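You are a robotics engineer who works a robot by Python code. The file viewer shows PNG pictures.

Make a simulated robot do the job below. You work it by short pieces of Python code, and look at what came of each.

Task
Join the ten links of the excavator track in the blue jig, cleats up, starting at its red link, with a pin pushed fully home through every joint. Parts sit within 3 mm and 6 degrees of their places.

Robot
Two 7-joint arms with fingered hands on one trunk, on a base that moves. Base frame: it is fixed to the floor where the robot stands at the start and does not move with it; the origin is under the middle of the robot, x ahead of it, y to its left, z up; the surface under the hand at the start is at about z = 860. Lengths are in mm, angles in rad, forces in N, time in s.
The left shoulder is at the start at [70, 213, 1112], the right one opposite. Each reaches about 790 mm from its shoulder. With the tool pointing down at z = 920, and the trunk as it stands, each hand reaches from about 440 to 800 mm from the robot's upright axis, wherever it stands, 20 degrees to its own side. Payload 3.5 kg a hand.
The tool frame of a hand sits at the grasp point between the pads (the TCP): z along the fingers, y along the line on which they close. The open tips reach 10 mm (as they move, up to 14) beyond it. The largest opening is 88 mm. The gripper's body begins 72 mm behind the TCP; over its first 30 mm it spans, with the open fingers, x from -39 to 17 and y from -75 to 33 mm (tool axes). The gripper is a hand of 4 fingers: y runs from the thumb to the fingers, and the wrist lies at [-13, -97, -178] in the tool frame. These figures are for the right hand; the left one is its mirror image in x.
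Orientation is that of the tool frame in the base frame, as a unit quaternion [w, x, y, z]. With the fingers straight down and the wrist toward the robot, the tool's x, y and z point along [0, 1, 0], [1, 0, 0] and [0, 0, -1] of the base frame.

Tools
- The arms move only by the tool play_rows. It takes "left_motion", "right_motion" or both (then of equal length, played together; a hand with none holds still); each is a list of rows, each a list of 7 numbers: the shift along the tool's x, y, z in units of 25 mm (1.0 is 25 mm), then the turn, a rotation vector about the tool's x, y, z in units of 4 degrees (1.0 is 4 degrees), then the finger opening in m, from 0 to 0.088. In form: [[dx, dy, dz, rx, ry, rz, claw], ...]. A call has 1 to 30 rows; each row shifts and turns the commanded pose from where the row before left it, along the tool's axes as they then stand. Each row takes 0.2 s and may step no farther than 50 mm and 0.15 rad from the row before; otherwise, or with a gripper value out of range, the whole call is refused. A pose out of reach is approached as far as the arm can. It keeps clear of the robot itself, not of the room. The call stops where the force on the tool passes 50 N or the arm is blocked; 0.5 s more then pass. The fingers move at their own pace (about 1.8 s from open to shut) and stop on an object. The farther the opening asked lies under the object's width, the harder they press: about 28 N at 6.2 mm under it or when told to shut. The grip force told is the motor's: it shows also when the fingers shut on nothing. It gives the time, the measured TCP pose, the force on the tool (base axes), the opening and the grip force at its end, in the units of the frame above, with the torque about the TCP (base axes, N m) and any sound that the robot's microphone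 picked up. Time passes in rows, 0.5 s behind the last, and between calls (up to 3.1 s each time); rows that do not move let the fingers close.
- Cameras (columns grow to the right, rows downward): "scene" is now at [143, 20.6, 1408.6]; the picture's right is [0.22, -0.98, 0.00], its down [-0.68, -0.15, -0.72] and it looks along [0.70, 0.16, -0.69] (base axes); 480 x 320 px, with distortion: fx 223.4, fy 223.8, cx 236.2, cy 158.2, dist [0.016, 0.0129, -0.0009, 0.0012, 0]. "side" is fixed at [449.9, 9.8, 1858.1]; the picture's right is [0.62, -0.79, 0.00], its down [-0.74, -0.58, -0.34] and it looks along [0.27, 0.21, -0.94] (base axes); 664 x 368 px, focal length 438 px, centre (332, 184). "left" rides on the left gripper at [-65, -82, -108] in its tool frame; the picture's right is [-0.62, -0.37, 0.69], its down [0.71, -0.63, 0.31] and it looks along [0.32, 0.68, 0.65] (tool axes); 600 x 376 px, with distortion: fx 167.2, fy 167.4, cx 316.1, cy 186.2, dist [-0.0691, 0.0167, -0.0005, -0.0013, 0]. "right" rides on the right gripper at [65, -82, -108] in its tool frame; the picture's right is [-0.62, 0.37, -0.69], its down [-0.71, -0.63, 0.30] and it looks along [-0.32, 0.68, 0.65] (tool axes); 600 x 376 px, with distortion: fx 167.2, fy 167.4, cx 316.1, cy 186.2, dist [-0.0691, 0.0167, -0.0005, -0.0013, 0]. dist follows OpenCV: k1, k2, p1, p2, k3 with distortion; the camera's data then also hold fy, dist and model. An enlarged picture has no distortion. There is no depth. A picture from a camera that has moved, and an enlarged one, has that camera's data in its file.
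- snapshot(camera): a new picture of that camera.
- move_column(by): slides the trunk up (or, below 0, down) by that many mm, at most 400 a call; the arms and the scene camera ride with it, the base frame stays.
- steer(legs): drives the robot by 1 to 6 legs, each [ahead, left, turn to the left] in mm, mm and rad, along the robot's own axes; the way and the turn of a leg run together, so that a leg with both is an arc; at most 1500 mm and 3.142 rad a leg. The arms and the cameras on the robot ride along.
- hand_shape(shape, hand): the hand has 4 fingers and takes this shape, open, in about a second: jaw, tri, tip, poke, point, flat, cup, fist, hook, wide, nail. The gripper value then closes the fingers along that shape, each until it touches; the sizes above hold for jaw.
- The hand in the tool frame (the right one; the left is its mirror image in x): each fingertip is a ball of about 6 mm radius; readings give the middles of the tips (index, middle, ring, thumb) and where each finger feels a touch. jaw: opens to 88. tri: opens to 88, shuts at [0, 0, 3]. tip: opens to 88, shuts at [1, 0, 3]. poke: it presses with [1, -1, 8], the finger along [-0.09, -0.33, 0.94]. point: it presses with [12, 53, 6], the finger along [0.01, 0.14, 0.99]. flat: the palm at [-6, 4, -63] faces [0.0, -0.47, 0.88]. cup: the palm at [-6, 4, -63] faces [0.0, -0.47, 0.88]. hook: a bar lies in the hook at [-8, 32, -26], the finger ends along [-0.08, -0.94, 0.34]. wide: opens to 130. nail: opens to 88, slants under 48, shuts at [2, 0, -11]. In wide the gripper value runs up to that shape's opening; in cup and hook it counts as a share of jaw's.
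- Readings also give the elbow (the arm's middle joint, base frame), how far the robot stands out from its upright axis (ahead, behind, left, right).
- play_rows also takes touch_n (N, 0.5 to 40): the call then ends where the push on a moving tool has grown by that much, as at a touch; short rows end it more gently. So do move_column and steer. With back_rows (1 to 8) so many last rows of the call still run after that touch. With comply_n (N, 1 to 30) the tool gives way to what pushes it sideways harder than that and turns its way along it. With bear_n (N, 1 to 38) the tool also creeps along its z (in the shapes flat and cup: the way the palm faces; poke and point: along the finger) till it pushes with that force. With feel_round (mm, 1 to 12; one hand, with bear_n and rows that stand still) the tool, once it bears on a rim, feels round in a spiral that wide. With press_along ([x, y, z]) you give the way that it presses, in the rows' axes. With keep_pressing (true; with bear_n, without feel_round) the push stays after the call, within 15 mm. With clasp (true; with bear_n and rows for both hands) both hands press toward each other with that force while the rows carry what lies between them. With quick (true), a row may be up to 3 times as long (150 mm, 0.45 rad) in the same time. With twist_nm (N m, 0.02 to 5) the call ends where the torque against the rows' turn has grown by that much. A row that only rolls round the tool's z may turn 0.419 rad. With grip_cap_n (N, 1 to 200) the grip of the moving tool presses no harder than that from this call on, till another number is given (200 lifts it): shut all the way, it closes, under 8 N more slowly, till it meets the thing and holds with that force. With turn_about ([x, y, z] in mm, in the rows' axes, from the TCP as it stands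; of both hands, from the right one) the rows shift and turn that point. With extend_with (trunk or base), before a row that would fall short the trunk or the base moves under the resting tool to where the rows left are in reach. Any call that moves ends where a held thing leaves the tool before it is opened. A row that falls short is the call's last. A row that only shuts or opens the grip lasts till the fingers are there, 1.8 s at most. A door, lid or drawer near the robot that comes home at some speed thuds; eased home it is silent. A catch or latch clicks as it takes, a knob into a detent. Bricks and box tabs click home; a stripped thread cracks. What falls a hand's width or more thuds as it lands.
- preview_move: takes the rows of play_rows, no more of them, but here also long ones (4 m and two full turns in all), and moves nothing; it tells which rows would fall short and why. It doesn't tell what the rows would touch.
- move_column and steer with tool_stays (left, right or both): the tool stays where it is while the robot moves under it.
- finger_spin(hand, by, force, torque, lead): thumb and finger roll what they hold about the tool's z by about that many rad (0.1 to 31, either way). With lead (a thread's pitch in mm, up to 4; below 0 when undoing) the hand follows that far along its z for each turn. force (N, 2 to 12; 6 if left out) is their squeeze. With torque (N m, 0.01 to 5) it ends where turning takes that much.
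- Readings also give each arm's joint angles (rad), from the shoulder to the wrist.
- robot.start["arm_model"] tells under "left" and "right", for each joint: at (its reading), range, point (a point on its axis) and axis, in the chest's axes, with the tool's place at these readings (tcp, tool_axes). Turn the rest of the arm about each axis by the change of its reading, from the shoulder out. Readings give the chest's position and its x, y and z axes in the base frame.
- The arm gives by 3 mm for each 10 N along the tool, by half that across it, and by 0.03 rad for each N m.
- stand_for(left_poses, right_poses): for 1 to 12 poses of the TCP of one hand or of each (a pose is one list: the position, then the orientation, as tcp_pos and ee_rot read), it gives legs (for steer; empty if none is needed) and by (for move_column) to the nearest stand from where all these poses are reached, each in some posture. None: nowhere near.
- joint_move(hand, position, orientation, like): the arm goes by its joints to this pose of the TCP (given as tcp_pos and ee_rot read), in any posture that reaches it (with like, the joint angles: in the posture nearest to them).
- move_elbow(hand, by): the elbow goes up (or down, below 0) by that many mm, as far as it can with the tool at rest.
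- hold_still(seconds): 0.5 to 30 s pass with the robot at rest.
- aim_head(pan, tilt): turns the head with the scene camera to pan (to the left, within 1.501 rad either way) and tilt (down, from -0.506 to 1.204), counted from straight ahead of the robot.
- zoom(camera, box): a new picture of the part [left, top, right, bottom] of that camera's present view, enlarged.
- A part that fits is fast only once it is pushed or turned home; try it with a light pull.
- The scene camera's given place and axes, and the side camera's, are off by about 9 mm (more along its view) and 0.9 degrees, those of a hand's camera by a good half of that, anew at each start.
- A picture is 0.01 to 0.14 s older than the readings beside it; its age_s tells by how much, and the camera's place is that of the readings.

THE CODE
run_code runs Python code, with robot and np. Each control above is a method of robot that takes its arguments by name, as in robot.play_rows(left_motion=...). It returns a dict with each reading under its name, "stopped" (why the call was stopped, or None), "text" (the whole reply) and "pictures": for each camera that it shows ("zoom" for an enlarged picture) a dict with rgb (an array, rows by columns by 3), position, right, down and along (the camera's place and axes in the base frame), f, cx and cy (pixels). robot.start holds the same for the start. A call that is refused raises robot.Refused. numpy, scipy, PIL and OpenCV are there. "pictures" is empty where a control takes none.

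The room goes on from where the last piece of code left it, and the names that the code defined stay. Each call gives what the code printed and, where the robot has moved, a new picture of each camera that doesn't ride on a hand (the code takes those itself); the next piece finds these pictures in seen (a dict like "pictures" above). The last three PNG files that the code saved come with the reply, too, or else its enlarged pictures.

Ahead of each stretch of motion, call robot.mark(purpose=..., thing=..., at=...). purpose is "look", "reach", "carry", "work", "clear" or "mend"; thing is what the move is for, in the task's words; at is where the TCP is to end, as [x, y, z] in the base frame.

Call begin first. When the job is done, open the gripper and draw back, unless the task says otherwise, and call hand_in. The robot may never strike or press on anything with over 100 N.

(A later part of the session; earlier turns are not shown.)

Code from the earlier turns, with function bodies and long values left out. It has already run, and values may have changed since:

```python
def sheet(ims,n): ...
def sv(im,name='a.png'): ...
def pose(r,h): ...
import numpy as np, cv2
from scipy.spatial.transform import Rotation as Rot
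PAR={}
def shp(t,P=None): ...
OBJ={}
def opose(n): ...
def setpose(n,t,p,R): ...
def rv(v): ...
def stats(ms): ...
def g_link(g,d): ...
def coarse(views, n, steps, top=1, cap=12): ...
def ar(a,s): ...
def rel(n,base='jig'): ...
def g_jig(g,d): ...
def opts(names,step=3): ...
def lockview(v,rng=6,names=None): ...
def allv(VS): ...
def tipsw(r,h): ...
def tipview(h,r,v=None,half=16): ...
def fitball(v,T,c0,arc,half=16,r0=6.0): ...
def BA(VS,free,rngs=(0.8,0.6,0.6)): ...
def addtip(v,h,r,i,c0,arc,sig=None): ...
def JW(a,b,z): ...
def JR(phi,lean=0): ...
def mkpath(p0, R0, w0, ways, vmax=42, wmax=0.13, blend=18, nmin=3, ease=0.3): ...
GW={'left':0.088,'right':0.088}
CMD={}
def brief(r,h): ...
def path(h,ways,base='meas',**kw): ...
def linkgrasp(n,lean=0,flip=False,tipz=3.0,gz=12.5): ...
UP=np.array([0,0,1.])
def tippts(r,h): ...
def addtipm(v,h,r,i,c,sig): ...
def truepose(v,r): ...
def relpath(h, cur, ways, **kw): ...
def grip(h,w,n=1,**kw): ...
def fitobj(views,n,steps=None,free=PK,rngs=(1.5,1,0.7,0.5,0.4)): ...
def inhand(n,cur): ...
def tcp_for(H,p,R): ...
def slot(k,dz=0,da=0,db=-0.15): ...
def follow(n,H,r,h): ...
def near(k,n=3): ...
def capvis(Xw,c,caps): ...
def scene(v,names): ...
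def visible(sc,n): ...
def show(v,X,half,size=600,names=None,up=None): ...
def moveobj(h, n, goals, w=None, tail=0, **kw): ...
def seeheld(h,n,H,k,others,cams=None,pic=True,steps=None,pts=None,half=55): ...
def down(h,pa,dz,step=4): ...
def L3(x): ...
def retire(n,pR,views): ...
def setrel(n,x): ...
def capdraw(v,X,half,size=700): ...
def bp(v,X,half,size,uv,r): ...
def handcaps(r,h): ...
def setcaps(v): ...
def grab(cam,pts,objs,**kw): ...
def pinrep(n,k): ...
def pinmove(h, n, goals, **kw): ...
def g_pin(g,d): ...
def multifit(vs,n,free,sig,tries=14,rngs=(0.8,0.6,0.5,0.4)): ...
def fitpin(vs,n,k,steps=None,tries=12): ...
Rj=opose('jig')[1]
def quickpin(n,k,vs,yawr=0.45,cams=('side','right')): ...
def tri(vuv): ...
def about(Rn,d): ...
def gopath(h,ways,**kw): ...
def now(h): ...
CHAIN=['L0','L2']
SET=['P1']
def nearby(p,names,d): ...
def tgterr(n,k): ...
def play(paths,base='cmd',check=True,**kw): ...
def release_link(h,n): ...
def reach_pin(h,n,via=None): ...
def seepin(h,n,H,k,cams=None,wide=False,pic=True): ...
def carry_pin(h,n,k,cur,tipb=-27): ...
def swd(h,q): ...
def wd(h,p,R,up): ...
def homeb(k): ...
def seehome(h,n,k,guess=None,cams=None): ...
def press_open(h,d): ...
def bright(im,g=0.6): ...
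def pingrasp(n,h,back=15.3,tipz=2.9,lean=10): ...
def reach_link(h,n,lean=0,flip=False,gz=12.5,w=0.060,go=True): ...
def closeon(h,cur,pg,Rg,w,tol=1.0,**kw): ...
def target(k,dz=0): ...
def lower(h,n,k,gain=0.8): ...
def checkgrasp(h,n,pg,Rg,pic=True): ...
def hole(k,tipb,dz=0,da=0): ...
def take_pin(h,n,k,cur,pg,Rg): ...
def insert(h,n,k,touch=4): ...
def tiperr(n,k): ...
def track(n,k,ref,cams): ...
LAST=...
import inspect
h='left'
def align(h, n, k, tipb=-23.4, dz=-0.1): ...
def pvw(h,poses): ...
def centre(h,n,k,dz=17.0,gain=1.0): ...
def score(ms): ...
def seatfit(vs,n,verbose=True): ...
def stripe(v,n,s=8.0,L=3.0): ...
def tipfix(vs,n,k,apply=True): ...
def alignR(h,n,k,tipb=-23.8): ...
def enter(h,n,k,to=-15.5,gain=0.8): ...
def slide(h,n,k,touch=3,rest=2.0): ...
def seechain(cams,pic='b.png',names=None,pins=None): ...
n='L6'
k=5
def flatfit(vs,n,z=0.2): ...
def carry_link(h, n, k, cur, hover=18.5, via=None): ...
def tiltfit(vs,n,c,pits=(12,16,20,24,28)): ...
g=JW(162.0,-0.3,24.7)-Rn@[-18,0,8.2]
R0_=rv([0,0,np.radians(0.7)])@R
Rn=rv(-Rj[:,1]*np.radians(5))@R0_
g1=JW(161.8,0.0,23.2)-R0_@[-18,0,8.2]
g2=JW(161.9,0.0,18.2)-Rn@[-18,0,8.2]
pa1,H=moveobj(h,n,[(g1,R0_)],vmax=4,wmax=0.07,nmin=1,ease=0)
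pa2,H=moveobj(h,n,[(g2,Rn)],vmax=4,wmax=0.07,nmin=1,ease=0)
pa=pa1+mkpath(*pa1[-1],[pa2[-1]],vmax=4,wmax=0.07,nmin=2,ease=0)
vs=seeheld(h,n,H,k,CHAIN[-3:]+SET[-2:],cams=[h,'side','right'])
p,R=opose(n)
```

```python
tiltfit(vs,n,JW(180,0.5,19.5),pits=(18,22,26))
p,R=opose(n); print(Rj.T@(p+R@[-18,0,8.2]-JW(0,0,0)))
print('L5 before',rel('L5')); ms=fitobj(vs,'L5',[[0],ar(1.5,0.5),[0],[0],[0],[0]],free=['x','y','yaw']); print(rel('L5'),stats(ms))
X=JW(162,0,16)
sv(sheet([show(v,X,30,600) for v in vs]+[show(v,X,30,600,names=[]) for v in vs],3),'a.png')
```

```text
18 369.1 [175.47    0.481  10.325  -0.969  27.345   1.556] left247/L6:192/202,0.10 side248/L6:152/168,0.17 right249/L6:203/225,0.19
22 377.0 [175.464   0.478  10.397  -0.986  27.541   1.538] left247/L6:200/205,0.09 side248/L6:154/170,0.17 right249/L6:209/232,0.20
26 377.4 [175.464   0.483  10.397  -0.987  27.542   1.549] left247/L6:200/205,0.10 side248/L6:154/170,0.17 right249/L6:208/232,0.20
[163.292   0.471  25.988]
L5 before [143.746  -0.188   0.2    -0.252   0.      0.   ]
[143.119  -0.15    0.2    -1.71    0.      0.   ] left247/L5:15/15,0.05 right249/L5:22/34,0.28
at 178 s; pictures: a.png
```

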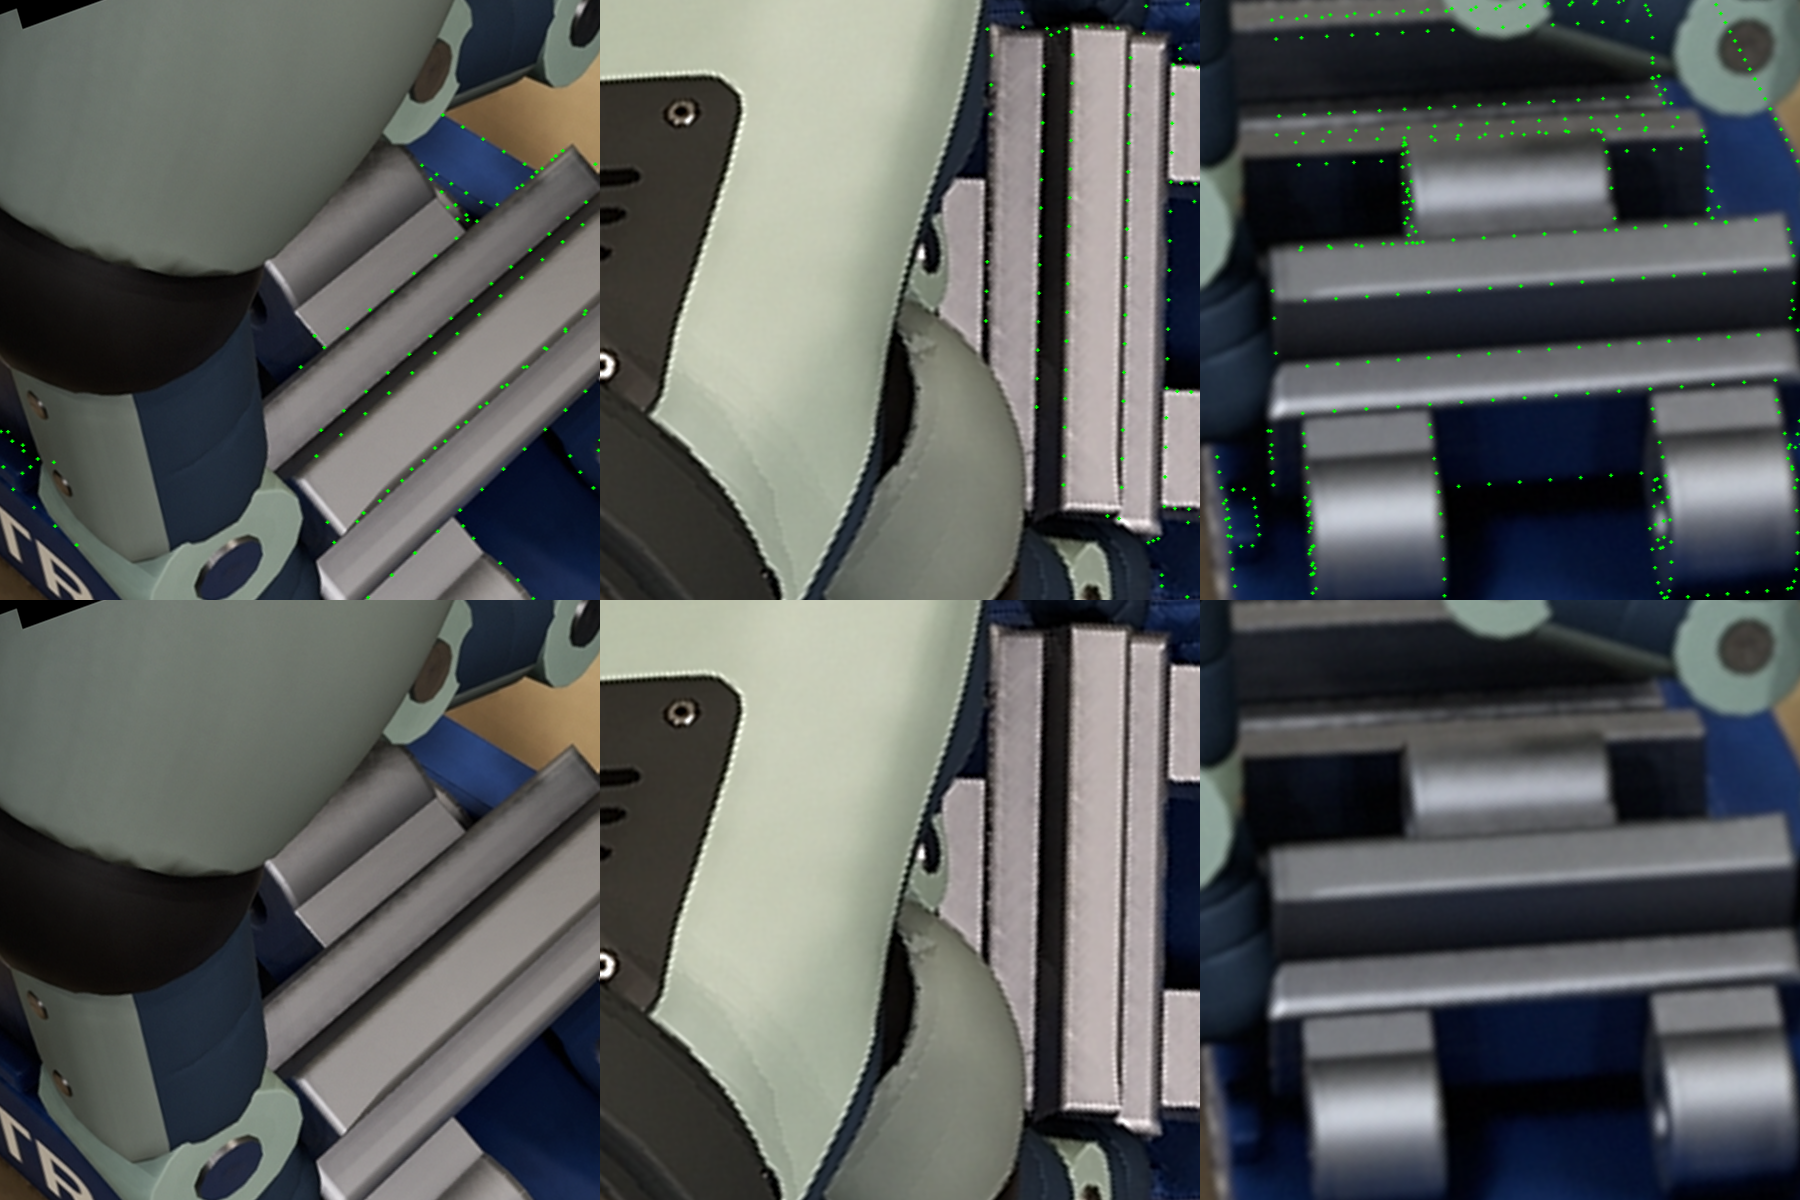

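```python
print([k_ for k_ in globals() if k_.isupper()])
for nm in ('DIM','DIMS','D','SH','SHP'):
    if nm in globals(): print(nm,globals()[nm])
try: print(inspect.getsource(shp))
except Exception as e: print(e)
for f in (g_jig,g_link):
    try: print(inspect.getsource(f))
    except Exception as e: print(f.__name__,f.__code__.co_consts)
print(LAST['text'][:700])
```

```text
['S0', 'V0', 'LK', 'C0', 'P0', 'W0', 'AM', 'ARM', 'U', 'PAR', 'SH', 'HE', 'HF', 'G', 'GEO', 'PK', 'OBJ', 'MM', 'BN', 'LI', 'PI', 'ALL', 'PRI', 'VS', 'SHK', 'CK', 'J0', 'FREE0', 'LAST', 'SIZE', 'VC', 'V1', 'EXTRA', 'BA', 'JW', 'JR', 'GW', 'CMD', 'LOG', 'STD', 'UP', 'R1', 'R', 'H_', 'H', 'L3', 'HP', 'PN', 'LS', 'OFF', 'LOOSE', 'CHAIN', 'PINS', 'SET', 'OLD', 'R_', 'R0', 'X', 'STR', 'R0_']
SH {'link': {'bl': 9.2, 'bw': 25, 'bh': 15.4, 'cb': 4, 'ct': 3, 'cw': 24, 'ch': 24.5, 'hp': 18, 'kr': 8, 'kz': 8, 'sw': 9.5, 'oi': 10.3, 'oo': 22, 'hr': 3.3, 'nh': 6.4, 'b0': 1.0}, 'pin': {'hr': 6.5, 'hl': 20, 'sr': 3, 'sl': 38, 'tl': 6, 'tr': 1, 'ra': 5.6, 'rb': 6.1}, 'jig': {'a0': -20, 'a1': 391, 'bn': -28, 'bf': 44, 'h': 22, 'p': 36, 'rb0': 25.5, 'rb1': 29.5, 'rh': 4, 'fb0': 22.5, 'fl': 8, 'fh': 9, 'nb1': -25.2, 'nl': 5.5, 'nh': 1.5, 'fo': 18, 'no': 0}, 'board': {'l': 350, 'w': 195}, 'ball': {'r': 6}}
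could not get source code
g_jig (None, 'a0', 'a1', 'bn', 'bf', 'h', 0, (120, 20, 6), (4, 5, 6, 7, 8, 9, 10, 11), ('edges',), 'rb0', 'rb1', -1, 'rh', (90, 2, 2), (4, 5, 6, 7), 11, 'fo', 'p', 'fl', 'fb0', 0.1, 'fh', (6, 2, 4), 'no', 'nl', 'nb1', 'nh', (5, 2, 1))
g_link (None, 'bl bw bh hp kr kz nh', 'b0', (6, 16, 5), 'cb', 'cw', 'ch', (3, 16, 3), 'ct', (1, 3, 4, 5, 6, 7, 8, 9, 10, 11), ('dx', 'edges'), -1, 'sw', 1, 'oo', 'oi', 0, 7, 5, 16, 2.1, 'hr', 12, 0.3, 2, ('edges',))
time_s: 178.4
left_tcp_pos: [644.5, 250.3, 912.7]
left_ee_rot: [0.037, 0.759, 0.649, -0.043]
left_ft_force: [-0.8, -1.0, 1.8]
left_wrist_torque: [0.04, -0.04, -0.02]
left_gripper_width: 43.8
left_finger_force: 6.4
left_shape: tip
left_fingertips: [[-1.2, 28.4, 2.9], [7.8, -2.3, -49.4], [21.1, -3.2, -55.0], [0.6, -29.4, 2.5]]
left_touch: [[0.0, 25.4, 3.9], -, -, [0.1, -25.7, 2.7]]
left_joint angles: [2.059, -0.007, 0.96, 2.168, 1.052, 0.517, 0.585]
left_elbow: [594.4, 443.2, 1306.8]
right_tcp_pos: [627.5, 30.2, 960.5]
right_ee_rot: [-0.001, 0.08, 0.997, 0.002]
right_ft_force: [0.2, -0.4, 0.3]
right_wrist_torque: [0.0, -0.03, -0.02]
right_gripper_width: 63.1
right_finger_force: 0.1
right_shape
at 178 s; pictures: none, as the robot has not moved
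```

```python
for k_,v in PAR.items():
    if k_.split('.')[0] not in OBJ and not any(ch.isdigit() for ch in k_.split('.')[0]): print(k_,round(float(v),2),end='; ')
print()
print(shp('jig') if True else '')
print(shp('link'))
```

```text
.0; v.right189.0 -0.14; v.right189.1 0.49; v.right189.2 0.03; v.right189.3 -0.0; v.right189.4 0.0; v.right189.5 -0.0; v.left190.0 1.26; v.left190.1 0.0; v.left190.2 -1.27; v.left190.3 -0.0; v.left190.4 0.01; v.left190.5 -0.0; v.side191.0 -2.17; v.side191.1 0.99; v.side191.2 -0.19; v.side191.3 0.0; v.side191.4 0.0; v.side191.5 -0.0; v.right192.0 -0.13; v.right192.1 0.32; v.right192.2 0.09; v.right192.3 -0.0; v.right192.4 0.0; v.right192.5 -0.0; v.left193.0 1.48; v.left193.1 0.78; v.left193.2 -0.72; v.left193.3 -0.0; v.left193.4 -0.01; v.left193.5 0.01; v.side194.0 -1.46; v.side194.1 0.03; v.side194.2 -0.53; v.side194.3 -0.0; v.side194.4 0.0; v.side194.5 -0.0; v.right195.0 0.32; v.right195.1 -0.4; v.right195.2 0.21; v.right195.3 -0.0; v.right195.4 0.0; v.right195.5 -0.0; v.left196.0 1.71; v.left196.1 0.56; v.left196.2 -0.2; v.left196.3 -0.0; v.left196.4 -0.0; v.left196.5 0.01; v.side197.0 -1.6; v.side197.1 -0.41; v.side197.2 -0.3; v.side197.3 -0.0; v.side197.4 0.0; v.side197.5 -0.0; v.right198.0 0.24; v.right198.1 -0.7; v.right198.2 0.55; v.right198.3 -0.0; v.right198.4 0.0; v.right198.5 -0.0; v.left199.0 -0.09; v.left199.1 0.93; v.left199.2 -0.92; v.left199.3 -0.0; v.left199.4 -0.0; v.left199.5 0.0; v.side200.0 -1.59; v.side200.1 -0.95; v.side200.2 -1.01; v.side200.3 -0.0; v.side200.4 0.0; v.side200.5 -0.0; v.scene201.0 0.94; v.scene201.1 0.16; v.scene201.2 0.07; v.scene201.3 -0.0; v.scene201.4 -0.0; v.scene201.5 -0.0; v.right202.0 0.49; v.right202.1 2.16; v.right202.2 0.64; v.right202.3 -0.0; v.right202.4 -0.0; v.right202.5 -0.0; v.left203.0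 -1.02; v.left203.1 0.36; v.left203.2 -1.73; v.left203.3 0.0; v.left203.4 0.0; v.left203.5 -0.0; v.side204.0 -0.25; v.side204.1 -0.83; v.side204.2 -0.24; v.side204.3 -0.0; v.side204.4 -0.0; v.side204.5 -0.0; v.scene205.0 -0.59; v.scene205.1 0.1; v.scene205.2 -0.09; v.scene205.3 -0.0; v.scene205.4 0.0; v.scene205.5 -0.0; v.right206.0 -0.3; v.right206.1 1.82; v.right206.2 0.81; v.right206.3 -0.0; v.right206.4 0.0; v.right206.5 -0.0; v.left207.0 0.28; v.left207.1 0.19; v.left207.2 -0.25; v.left207.3 0.0; v.left207.4 0.0; v.left207.5 0.0; v.side208.0 -0.15; v.side208.1 -0.98; v.side208.2 -0.23; v.side208.3 -0.0; v.side208.4 -0.0; v.side208.5 -0.0; v.right209.0 0.24; v.right209.1 2.06; v.right209.2 0.77; v.right209.3 -0.0; v.right209.4 -0.0; v.right209.5 -0.0; v.left210.0 -0.27; v.left210.1 0.71; v.left210.2 -0.31; v.left210.3 -0.0; v.left210.4 0.01; v.left210.5 -0.0; v.side211.0 0.0; v.side211.1 -1.32; v.side211.2 -0.33; v.side211.3 -0.0; v.side211.4 -0.0; v.side211.5 -0.0; v.right212.0 0.36; v.right212.1 2.75; v.right212.2 0.98; v.right212.3 0.0; v.right212.4 -0.0; v.right212.5 0.0; v.left213.0 0.77; v.left213.1 0.62; v.left213.2 -1.62; v.left213.3 -0.0; v.left213.4 -0.0; v.left213.5 0.0; v.side214.0 -0.32; v.side214.1 -1.05; v.side214.2 -0.22; v.side214.3 -0.0; v.side214.4 -0.0; v.side214.5 -0.0; v.scene215.0 1.29; v.scene215.1 -0.66; v.scene215.2 0.01; v.scene215.3 -0.0; v.scene215.4 -0.0; v.scene215.5 -0.0; v.right216.0 1.49; v.right216.1 0.81; v.right216.2 0.28; v.right216.3 -0.0; v.right216.4 -0.0; v.right216.5 -0.0; v.left217.0 0.46; v.left217.1 1.76; v.left217.2 -1.75; v.left217.3 0.0; v.left217.4 -0.0; v.left217.5 -0.0; v.side218.0 -0.11; v.side218.1 0.3; v.side218.2 -0.37; v.side218.3 -0.0; v.side218.4 -0.0; v.side218.5 -0.0; v.right219.0 1.32; v.right219.1 1.0; v.right219.2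 0.12; v.right219.3 0.0; v.right219.4 -0.0; v.right219.5 0.0; v.left220.0 0.29; v.left220.1 0.83; v.left220.2 -1.11; v.left220.3 0.0; v.left220.4 -0.0; v.left220.5 -0.01; v.side221.0 -0.15; v.side221.1 0.39; v.side221.2 -0.25; v.side221.3 -0.0; v.side221.4 -0.0; v.side221.5 -0.0; v.right222.0 0.94; v.right222.1 1.04; v.right222.2 0.28; v.right222.3 0.0; v.right222.4 -0.0; v.right222.5 0.0; v.left223.0 0.89; v.left223.1 1.29; v.left223.2 -1.77; v.left223.3 0.0; v.left223.4 -0.0; v.left223.5 -0.0; v.side224.0 -0.18; v.side224.1 0.25; v.side224.2 -0.22; v.side224.3 -0.0; v.side224.4 -0.0; v.side224.5 -0.0; v.right225.0 1.11; v.right225.1 0.44; v.right225.2 0.35; v.right225.3 -0.0; v.right225.4 -0.0; v.right225.5 0.0; v.left226.0 -0.94; v.left226.1 0.92; v.left226.2 -2.65; v.left226.3 0.01; v.left226.4 -0.0; v.left226.5 -0.01; v.side227.0 0.07; v.side227.1 2.04; v.side227.2 0.32; v.side227.3 0.0; v.side227.4 -0.0; v.side227.5 -0.0; v.right228.0 -0.48; v.right228.1 0.58; v.right228.2 1.85; v.right228.3 0.0; v.right228.4 0.0; v.right228.5 -0.0; v.left229.0 0.06; v.left229.1 0.17; v.left229.2 -0.92; v.left229.3 0.01; v.left229.4 -0.0; v.left229.5 -0.0; v.side230.0 -1.18; v.side230.1 0.62; v.side230.2 -0.12; v.side230.3 0.0; v.side230.4 0.0; v.side230.5 -0.0; v.right231.0 -0.12; v.right231.1 -0.75; v.right231.2 1.07; v.right231.3 -0.0; v.right231.4 0.0; v.right231.5 -0.0; v.left232.0 -0.88; v.left232.1 -0.72; v.left232.2 0.81; v.left232.3 -0.0; v.left232.4 0.0; v.left232.5 -0.0; v.side233.0 -1.0; v.side233.1 0.08; v.side233.2 -0.74; v.side233.3 -0.0; v.side233.4 0.0; v.side233.5 -0.0; v.right234.0 0.32; v.right234.1 0.1; v.right234.2 0.33; v.right234.3 -0.0; v.right234.4 0.0; v.right234.5 -0.0; v.side235.0 -0.97; v.side235.1 0.07; v.side235.2 -0.8; v.side235.3 -0.0; v.side235.4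 0.0; v.side235.5 -0.0; v.scene236.0 0.76; v.scene236.1 -1.62; v.scene236.2 -0.41; v.scene236.3 -0.0; v.scene236.4 -0.0; v.scene236.5 -0.0; v.right237.0 0.59; v.right237.1 0.09; v.right237.2 -0.21; v.right237.3 -0.0; v.right237.4 0.0; v.right237.5 -0.0; v.left238.0 -0.48; v.left238.1 1.74; v.left238.2 -1.05; v.left238.3 0.0; v.left238.4 0.0; v.left238.5 -0.0; v.side239.0 0.35; v.side239.1 -1.35; v.side239.2 -1.62; v.side239.3 -0.0; v.side239.4 -0.0; v.side239.5 -0.0; v.right240.0 0.17; v.right240.1 1.22; v.right240.2 0.41; v.right240.3 0.0; v.right240.4 0.0; v.right240.5 -0.0; v.left241.0 0.01; v.left241.1 0.98; v.left241.2 -1.62; v.left241.3 0.0; v.left241.4 0.0; v.left241.5 -0.0; v.side242.0 -0.5; v.side242.1 -1.46; v.side242.2 -1.12; v.side242.3 -0.0; v.side242.4 0.0; v.side242.5 -0.0; v.right243.0 0.4; v.right243.1 1.51; v.right243.2 0.26; v.right243.3 0.0; v.right243.4 0.0; v.right243.5 0.0; v.left244.0 0.04; v.left244.1 2.33; v.left244.2 -1.02; v.left244.3 0.0; v.left244.4 -0.0; v.left244.5 -0.0; v.side245.0 0.48; v.side245.1 -1.18; v.side245.2 -1.49; v.side245.3 -0.0; v.side245.4 -0.0; v.side245.5 -0.0; v.right246.0 0.4; v.right246.1 -0.42; v.right246.2 -0.06; v.right246.3 -0.0; v.right246.4 0.0; v.right246.5 -0.0; v.left247.0 -0.67; v.left247.1 1.31; v.left247.2 -0.53; v.left247.3 0.0; v.left247.4 -0.0; v.left247.5 -0.0; v.side248.0 0.59; v.side248.1 -1.18; v.side248.2 -1.48; v.side248.3 -0.0; v.side248.4 -0.0; v.side248.5 -0.0; v.right249.0 0.1; v.right249.1 1.69; v.right249.2 0.35; v.right249.3 0.0; v.right249.4 0.0; v.right249.5 0.0; 
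{'a0': np.float64(-24.79146030979596), 'a1': np.float64(389.7481257339485), 'bn': np.float64(-28.825784233823494), 'bf': np.float64(44.79963946802418), 'h': np.float64(21.999999985222882), 'p': np.float64(35.99999286484723), 'rb0': np.float64(25.425104398039217), 'rb1': np.float64(30.59605854776492), 'rh': np.float64(5.367358626453898), 'fb0': np.float64(22.94360662206396), 'fl': np.float64(7.846629201885874), 'fh': np.float64(12.876112037024733), 'nb1': np.float64(-26.138620163975716), 'nl': np.float64(5.580770943785504), 'nh': np.float64(3.278647799001673), 'fo': np.float64(17.999979120696803), 'no': np.float64(2.1988148057909198e-05)}
{'bl': np.float64(9.183798531573949), 'bw': np.float64(24.954360036492552), 'bh': np.float64(15.648682139132767), 'cb': np.float64(3.9138806824215897), 'ct': np.float64(2.898378310442244), 'cw': np.float64(24.033469799106882), 'ch': np.float64(24.503341655562846), 'hp': np.float64(18.002460419901645), 'kr': np.float64(7.8791072194227745), 'kz': np.float64(7.999650221219202), 'sw': np.float64(9.615983364322059), 'oi': np.float64(10.386197706489023), 'oo': np.float64(22.017740444876832), 'hr': np.float64(3.297494068920389), 'nh': np.float64(6.3430995322951595), 'b0': np.float64(1.6224171053341543)}
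at 178 s; pictures: none, as the robot has not moved
```

```python
cur=truepose(vs[0],LAST); p,R=opose(n)
print('tcp jig',Rj.T@(cur[0]-JW(0,0,0)),'lean',np.degrees(Rot.from_matrix(JR(0).T@cur[1]).as_rotvec()))
for t in LAST['left_fingertips']: 
    X=cur[0]+cur[1]@np.array(t); print('link frame',R.T@(X-p),'jig',Rj.T@(X-JW(0,0,0)))
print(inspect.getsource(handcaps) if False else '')
v=grab('left',np.vstack([opts([n,'L5']),tippts(LAST,'left')]),[n,'L5','jig'],pad=6)
v2=grab('scene',np.vstack([opts([n,'L5']),tippts(LAST,'left')]),[n,'L5','jig'],pad=6)
sv(sheet([show(v,JW(172,0,20),45,800,names=[]),show(vs[2],JW(172,0,20),45,800,names=[])],2),'a.png')
```

```text
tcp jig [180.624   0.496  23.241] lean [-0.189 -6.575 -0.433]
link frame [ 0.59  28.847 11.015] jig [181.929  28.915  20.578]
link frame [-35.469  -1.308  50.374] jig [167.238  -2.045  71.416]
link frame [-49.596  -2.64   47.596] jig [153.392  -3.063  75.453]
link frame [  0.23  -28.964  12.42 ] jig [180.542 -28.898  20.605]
at 178 s; pictures: a.png
```

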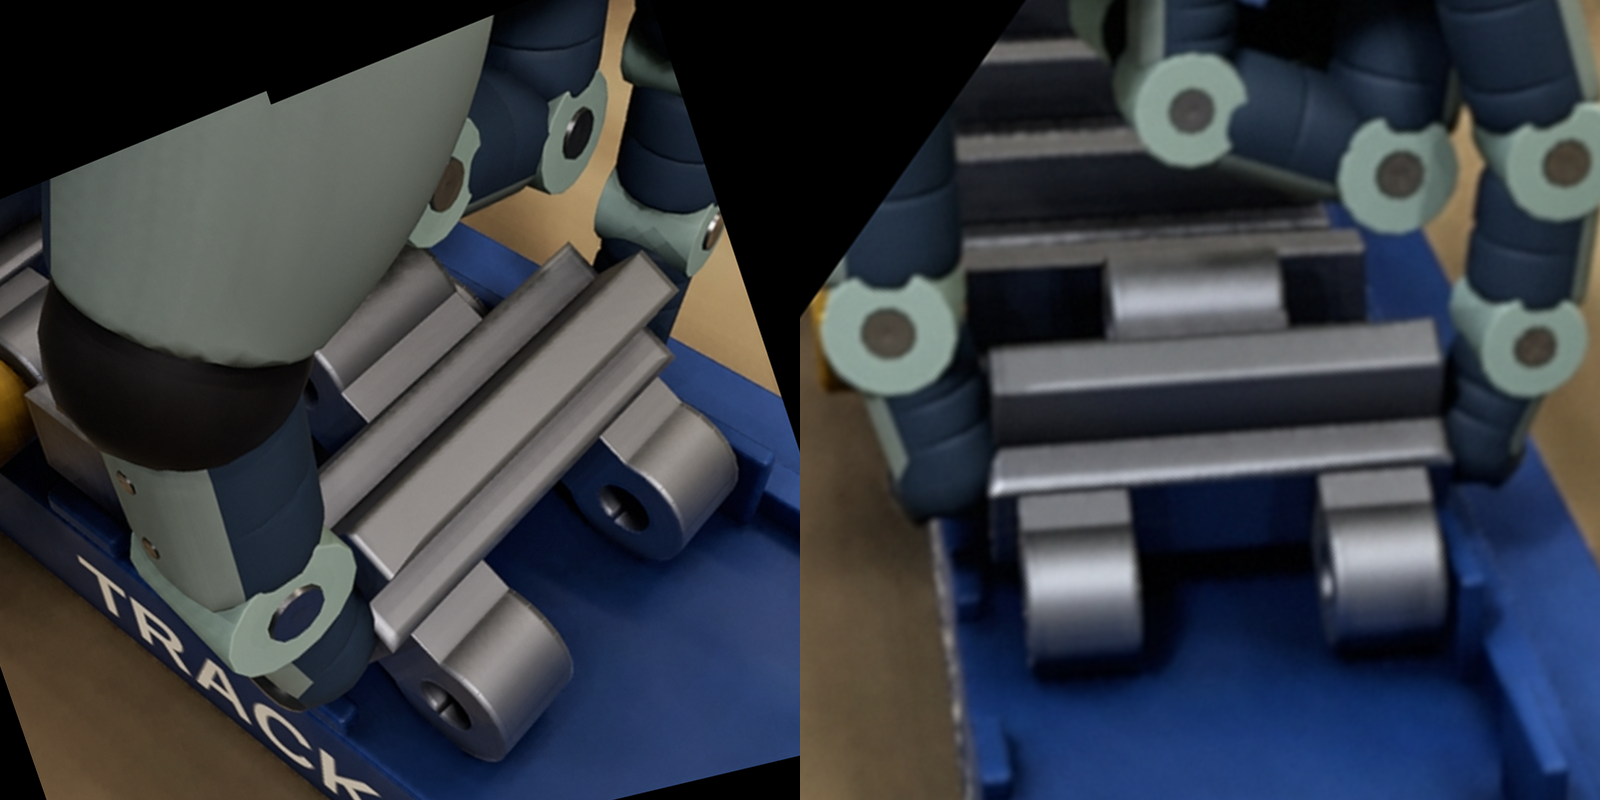

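```python
robot.mark(purpose='mend',thing='link',at=L3(JW(180,0,32)))
pc,Rc=CMD[h]; w=GW[h]; piv=np.array([0,0,2.8])
def turned(ang,d=(0,0,0)):
    Rn=rv(Rj[:,1]*np.radians(ang))@Rc; return (pc+Rc@piv-Rn@piv+Rj@np.array(d,float),Rn,w)
pa=[turned(a,(0,0,0.3)) for a in (5,12,19,24)]+[turned(24,(0,0,0.3))]
th=29.0
pa+=[turned(24-th*f,(-1.0*f,-0.6*f,0.3+g)) for f,g in ((0.12,3),(0.38,6),(0.64,8),(0.88,9.3),(1,9.8))]
r=play({h:pa})
def seeheld2(h,n,k,c,pits,cams):
    others=CHAIN[-3:]+SET[-2:]; ob=[n,'jig']+others; vs=[]
    setpose(n,'link',c-12*UP,Rj)
    for c_ in cams:
        v=grab(c_,np.vstack([opts([n]),near(k,3 if c_==h else 4)]),ob,pad=8); lockview(v,4 if c_==h else 3,names=['jig']+others); vs.append(v)
    tiltfit(vs,n,c,pits); sv(sheet([show(v,opose(n)[0]+[0,0,8],55,600) for v in vs],len(vs)),'a.png'); tgterr(n,k); return vs
vs=seeheld2(h,n,k,JW(180,0,31),(-5,0,5,10),[h,'side','right'])
```

```text
left t=180.8 stop=None tcp(jig)=[180.3  -0.2  32.5] F(jig)=[-0.   0.2 -0.5] T=[0.03 0.01 0.01] w=43.8 grip=6.9 tips=[[-0.5, 28.0, 2.8], [0.7, -28.6, 2.7]] err=[-0.2 -1.5  0.5] [-0.08  0.32 -0.03]
   >> ['left_touch: [[0.2, 24.9, 4.4], -, -, [-0.1, -25.6, 2.4]]', "left joints allow a turn about the tool's z of: [3.491, -3.491]"]
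-5 284.4 [178.105  -0.186  17.08   -0.768   4.363   0.795] left252/L6:172/193,0.16 side253/L6:171/197,0.28 right254/L6:187/218,0.26
0 393.9 [177.275   0.151  16.945  -0.378   8.428   0.674] left252/L6:184/193,0.07 side253/L6:179/199,0.14 right254/L6:189/222,0.22
5 404.7 [177.252   0.132  17.051  -0.401   8.579   0.645] left252/L6:186/193,0.08 side253/L6:194/216,0.14 right254/L6:193/221,0.22
10 393.7 [177.266   0.148  16.996  -0.393   8.515   0.67 ] left252/L6:186/193,0.07 side253/L6:179/200,0.14 right254/L6:190/221,0.21
off target [-2.448  0.666 16.751] turn (a,b,z) [ 0.673  8.577 -0.449]
at 181 s; pictures: scene, side, a.png
```

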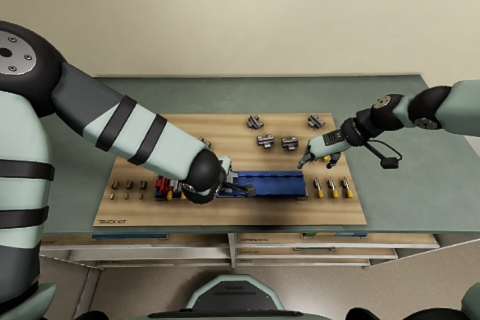

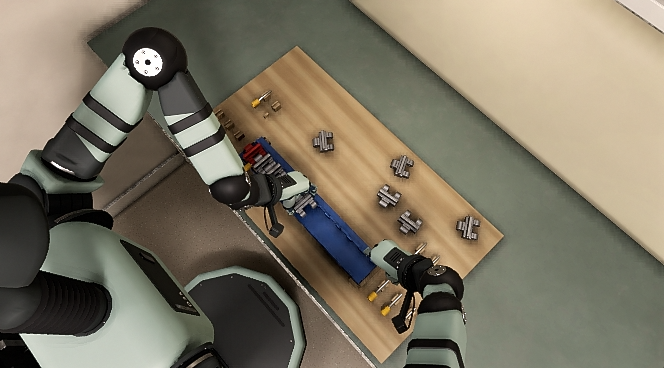

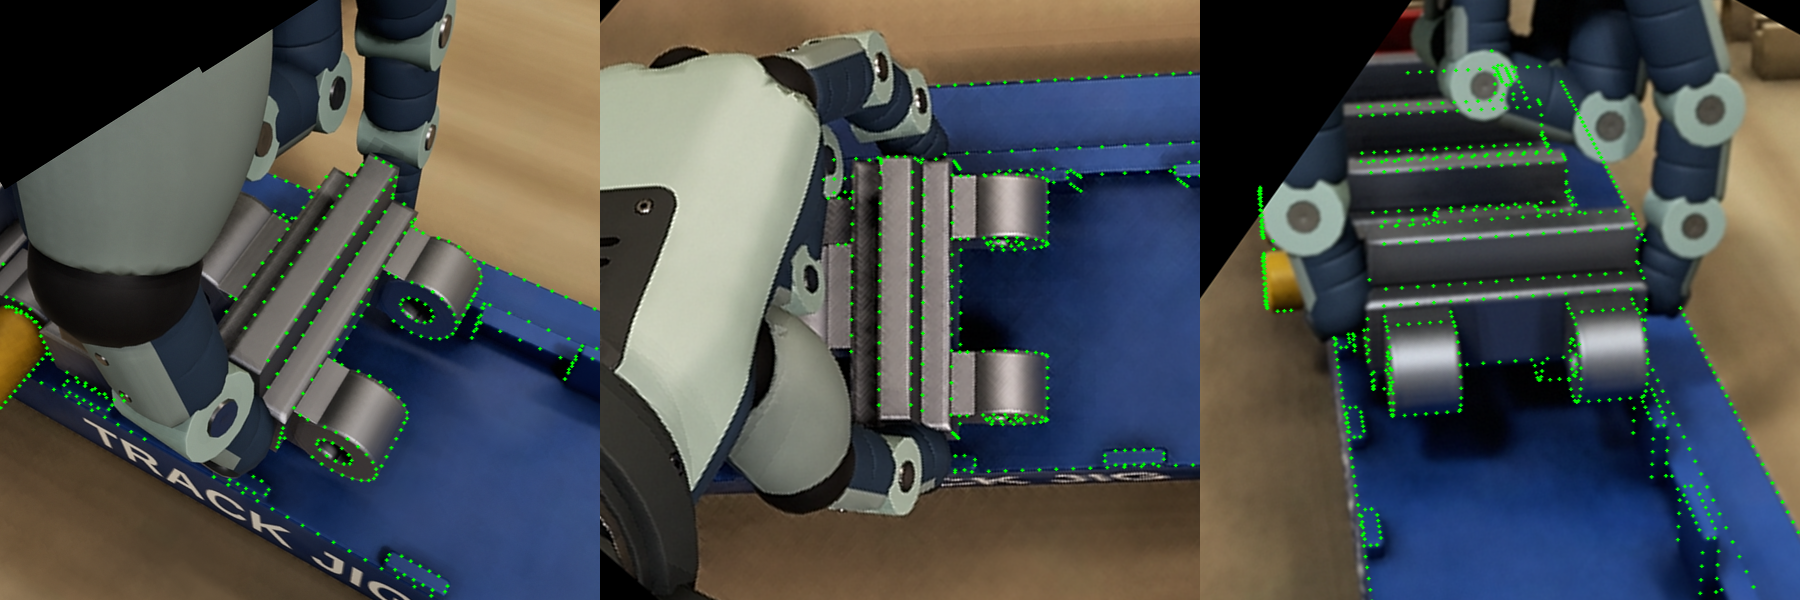

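```python
setpose('L5','link',JW(143.75,-0.3,0.2),rv([0,0,np.radians(-0.25)])@Rj)
p,R=opose(n); Rn=rv(Rj[:,1]*np.radians(2.0))@Rj
pa,H=moveobj(h,n,[(JW(179.7,-0.4,16.4),Rn)],vmax=4,wmax=0.06,nmin=2,ease=0); r=play({h:pa})
vs=seeheld(h,n,H,k,CHAIN[-3:]+SET[-2:],cams=[h,'side','right']); tgterr(n,k)
sv(sheet([show(v,JW(165,0,16),35,600) for v in vs]+[show(v,JW(165,0,16),35,600,names=[]) for v in vs],3),'b.png')
```

```text
left t=181.7 stop=None tcp(jig)=[180.7   0.1  32.1] F(jig)=[ 0.1  0.7 -0.6] T=[-0.02  0.01 -0.04] w=43.8 grip=6.7 tips=[[-0.5, 28.0, 2.8], [0.7, -28.6, 2.7]] err=[-0.5 -0.8  0.4] [ 0.08  0.37 -0.27]
   >> ['left_touch: [[0.1, 24.5, 2.6], -, -, [0.3, -24.8, 2.3]]', "left joints allow a turn about the tool's z of: [3.665, -3.491]"]
left255/L6:188/192,0.07 side256/L6:198/213,0.10 right257/L6:166/205,0.24
L6 in jig [179.445  -0.701  15.626  -0.197   2.042   0.193]
off target [-0.305 -0.322 15.326] turn (a,b,z) [ 0.197  2.041 -0.2  ]
at 182 s; pictures: scene, side, a.png, b.png
```

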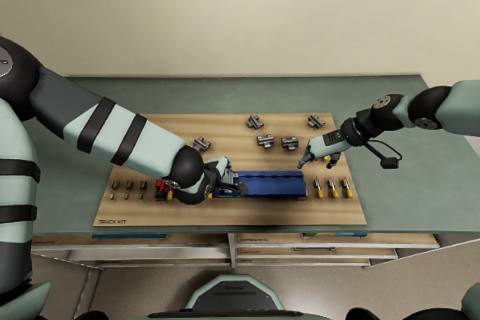

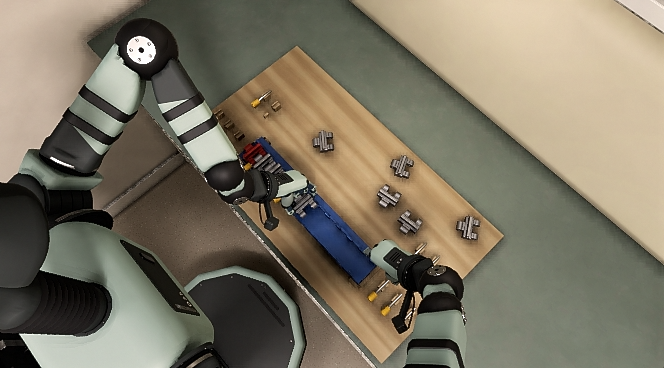

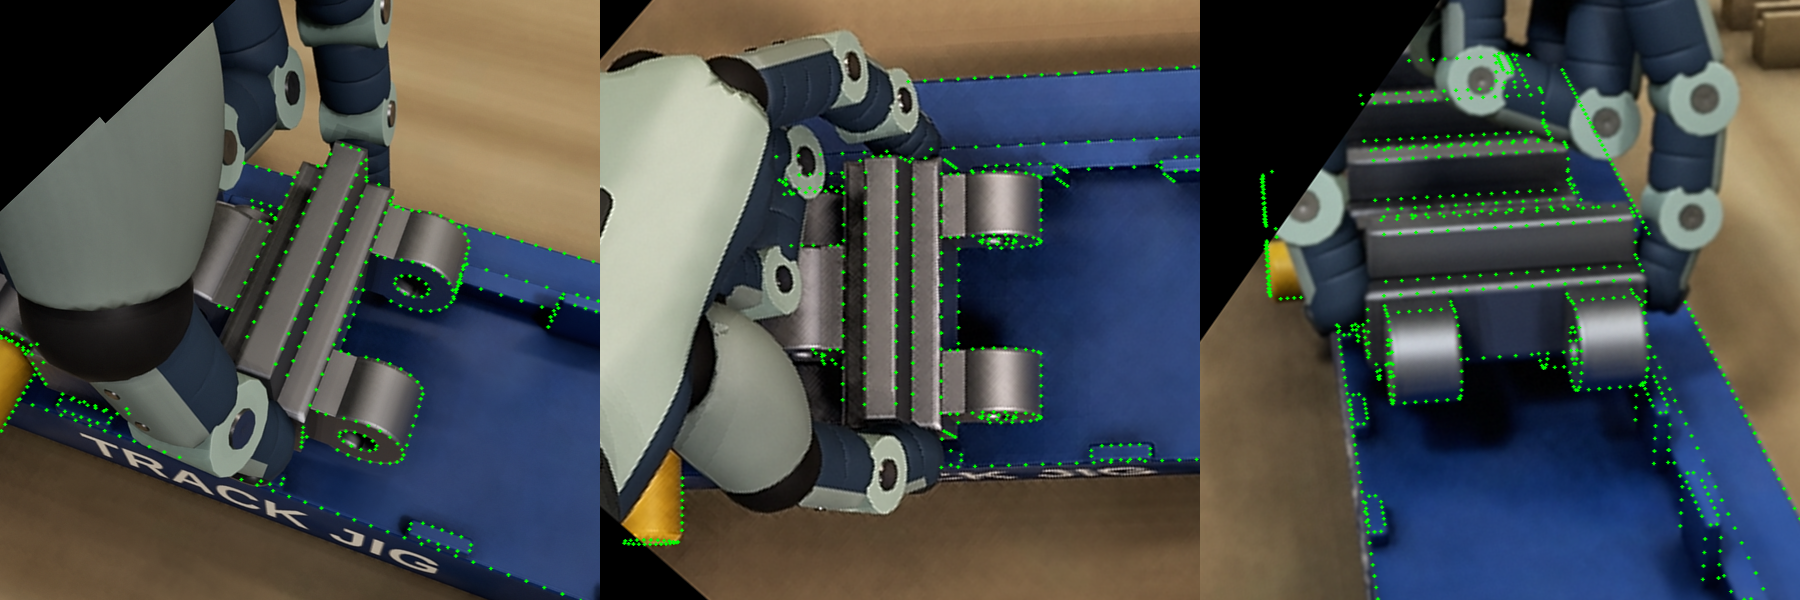

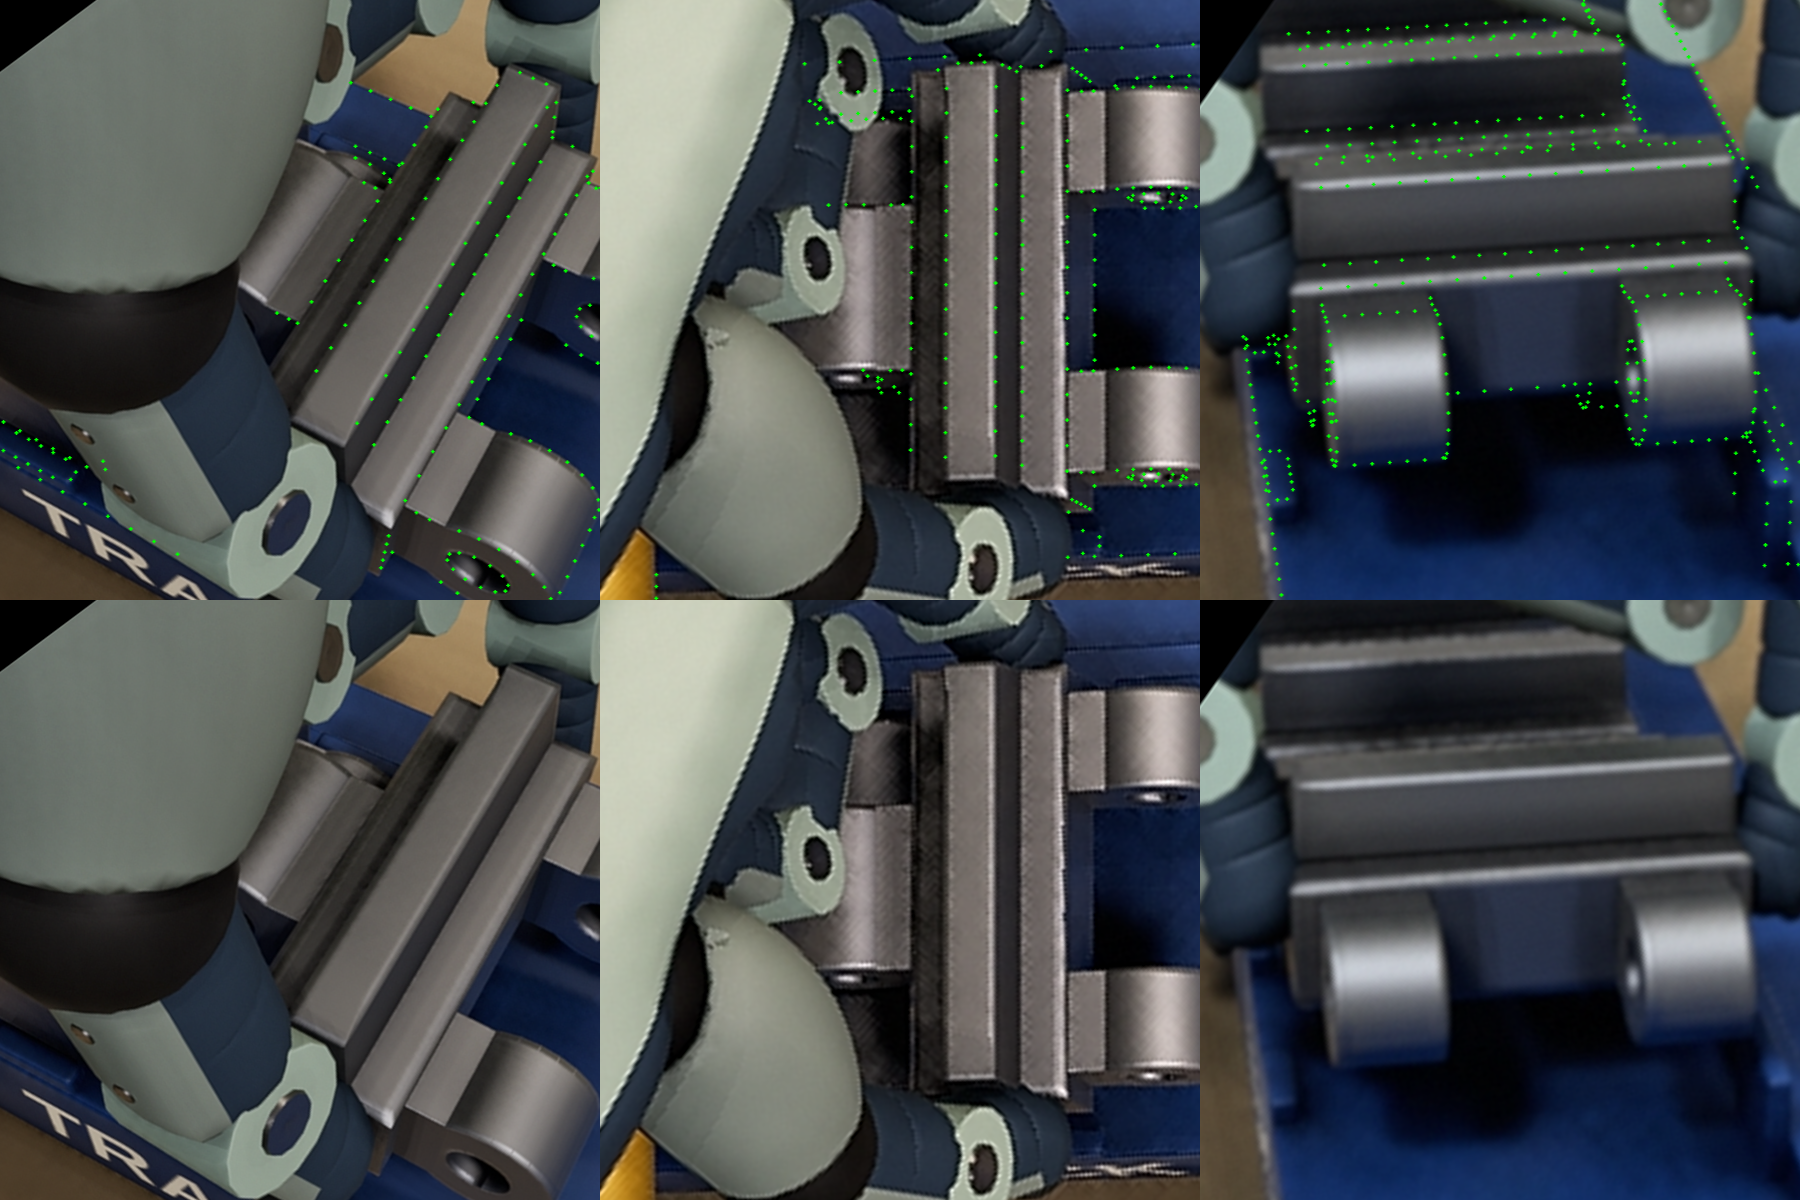

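```python
pc,Rc=CMD[h]; w=GW[h]; H=inhand(n,pose(LAST,h))
r=play({h:[(pc+Rj@[0.5,0.3,-1.5],Rc,w),(pc+Rj@[0.5,0.3,-5],Rc,w)]},check=False)
vs=seeheld(h,n,H,k,CHAIN[-3:]+SET[-2:],cams=[h,'side','right'],steps=[ar(2,1),ar(2,1),ar(3,1),ar(0.03,0.03),ar(0.16,0.04),[0]]); tgterr(n,k)
```

```text
left t=182.4 stop=None tcp(jig)=[182.1   1.3  25.4] F(jig)=[-0.8  0.6  0.2] T=[-0.03  0.01  0.04] w=43.3 grip=6.3 tips=[[-0.5, 28.0, 2.8], [-1.7, -28.6, 2.6]] err=[ 0.4  0.1 -1.3] [ 0.08  0.37 -0.27]
   >> ['left_touch: [[-0.1, 26.0, 3.3], -, -, [-1.1, -24.8, 3.0]]', "left joints allow a turn about the tool's z of: [3.665, -3.665]"]
left258/L6:188/192,0.10 side259/L6:193/209,0.10 right260/L6:165/212,0.24
L6 in jig [180.637  -0.032  10.325   1.907   1.758  -0.344]
off target [ 0.887  0.347 10.025] turn (a,b,z) [-0.373  1.752  1.912]
at 182 s; pictures: scene, side, a.png
```

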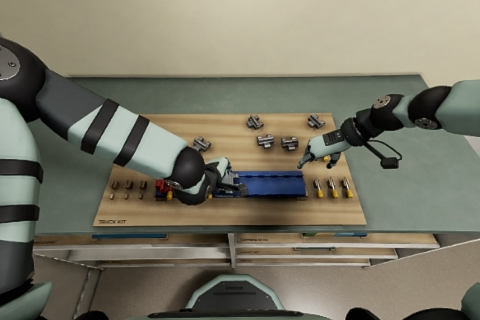

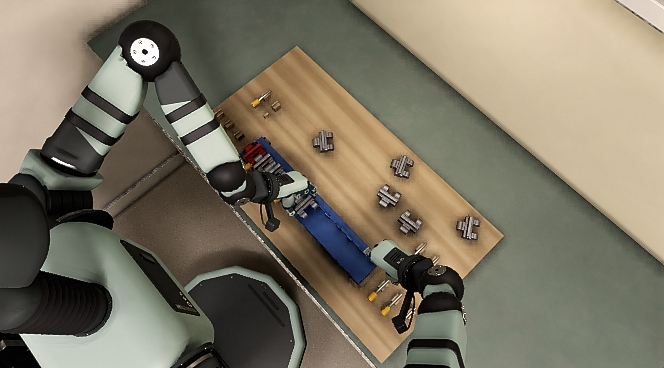

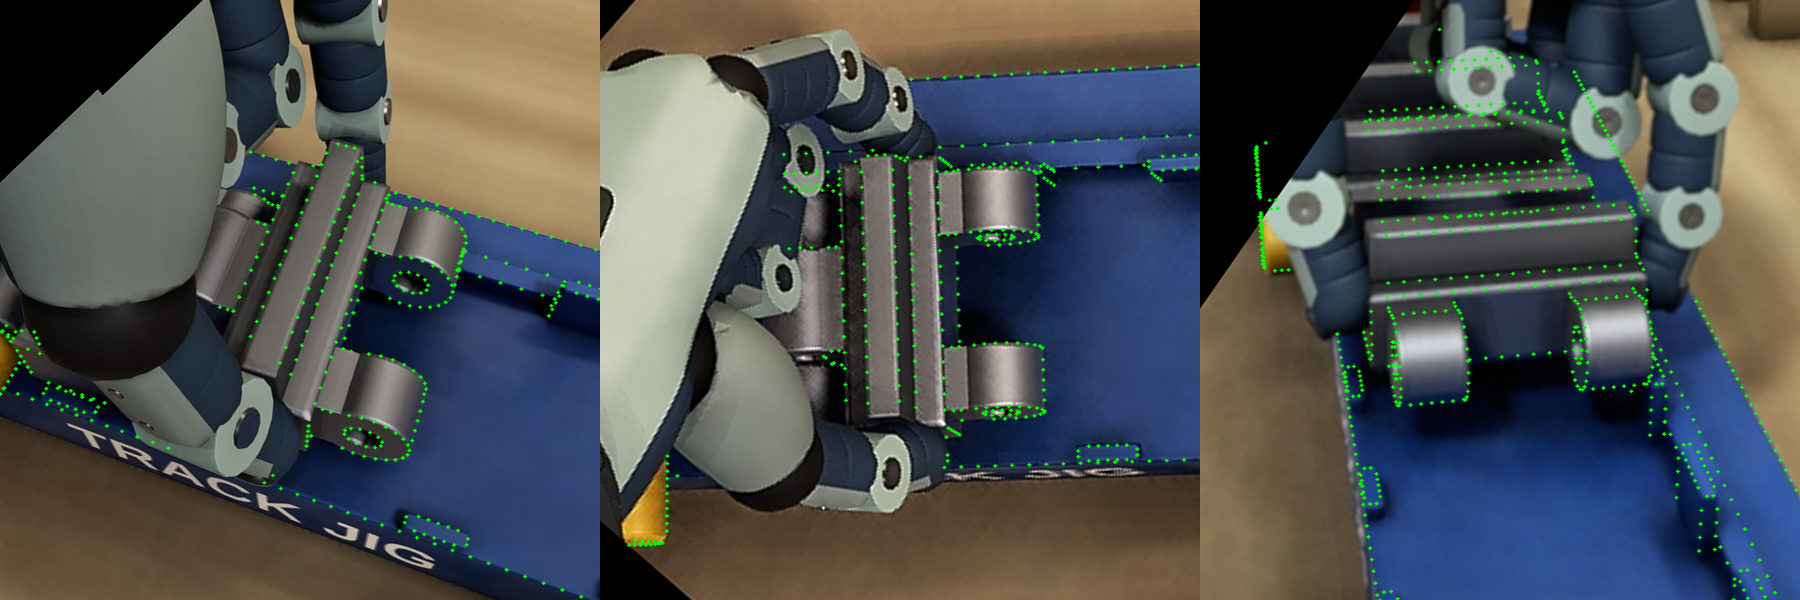

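```python
robot.mark(purpose='carry',thing='link',at=L3(now(h)[0]-10.3*UP))
pc,Rc=CMD[h]; w=GW[h]; H=inhand(n,pose(LAST,h)); Rn=rv([0,0,np.radians(-1.2)])@Rc
r=play({h:[(pc+Rj@[-0.6,-0.3,-d],Rn,w) for d in (3,7,11)]},check=False,touch_n=4.5)
vs=seeheld(h,n,H,k,CHAIN[-3:]+SET[-2:],cams=[h,'side','right'],steps=[ar(2,1),ar(2,1),ar(3,1),ar(0.03,0.03),ar(0.16,0.04),[0]]); tgterr(n,k)
```

```text
left t=183.3 stop=None tcp(jig)=[181.    0.3  16.5] F(jig)=[-0.   0.2  1.7] T=[ 0.05 -0.    0.  ] w=43.3 grip=6.3 tips=[[-0.5, 28.0, 2.8], [0.6, -29.0, 2.4]] err=[-0.2 -0.6  0.8] [0.07 0.35 0.02]
   >> ['left_touch: [[1.1, 25.9, 4.3], -, -, [0.7, -24.8, 3.0]]', "left joints allow a turn about the tool's z of: [3.665, -3.665]"]
left261/L6:184/192,0.08 side262/L6:190/209,0.07 right263/L6:180/216,0.22
L6 in jig [179.383  -0.388   0.764  -0.575   2.247   0.233]
off target [-0.367 -0.01   0.464] turn (a,b,z) [ 0.245  2.246 -0.579]
at 183 s; pictures: scene, side, a.png
```

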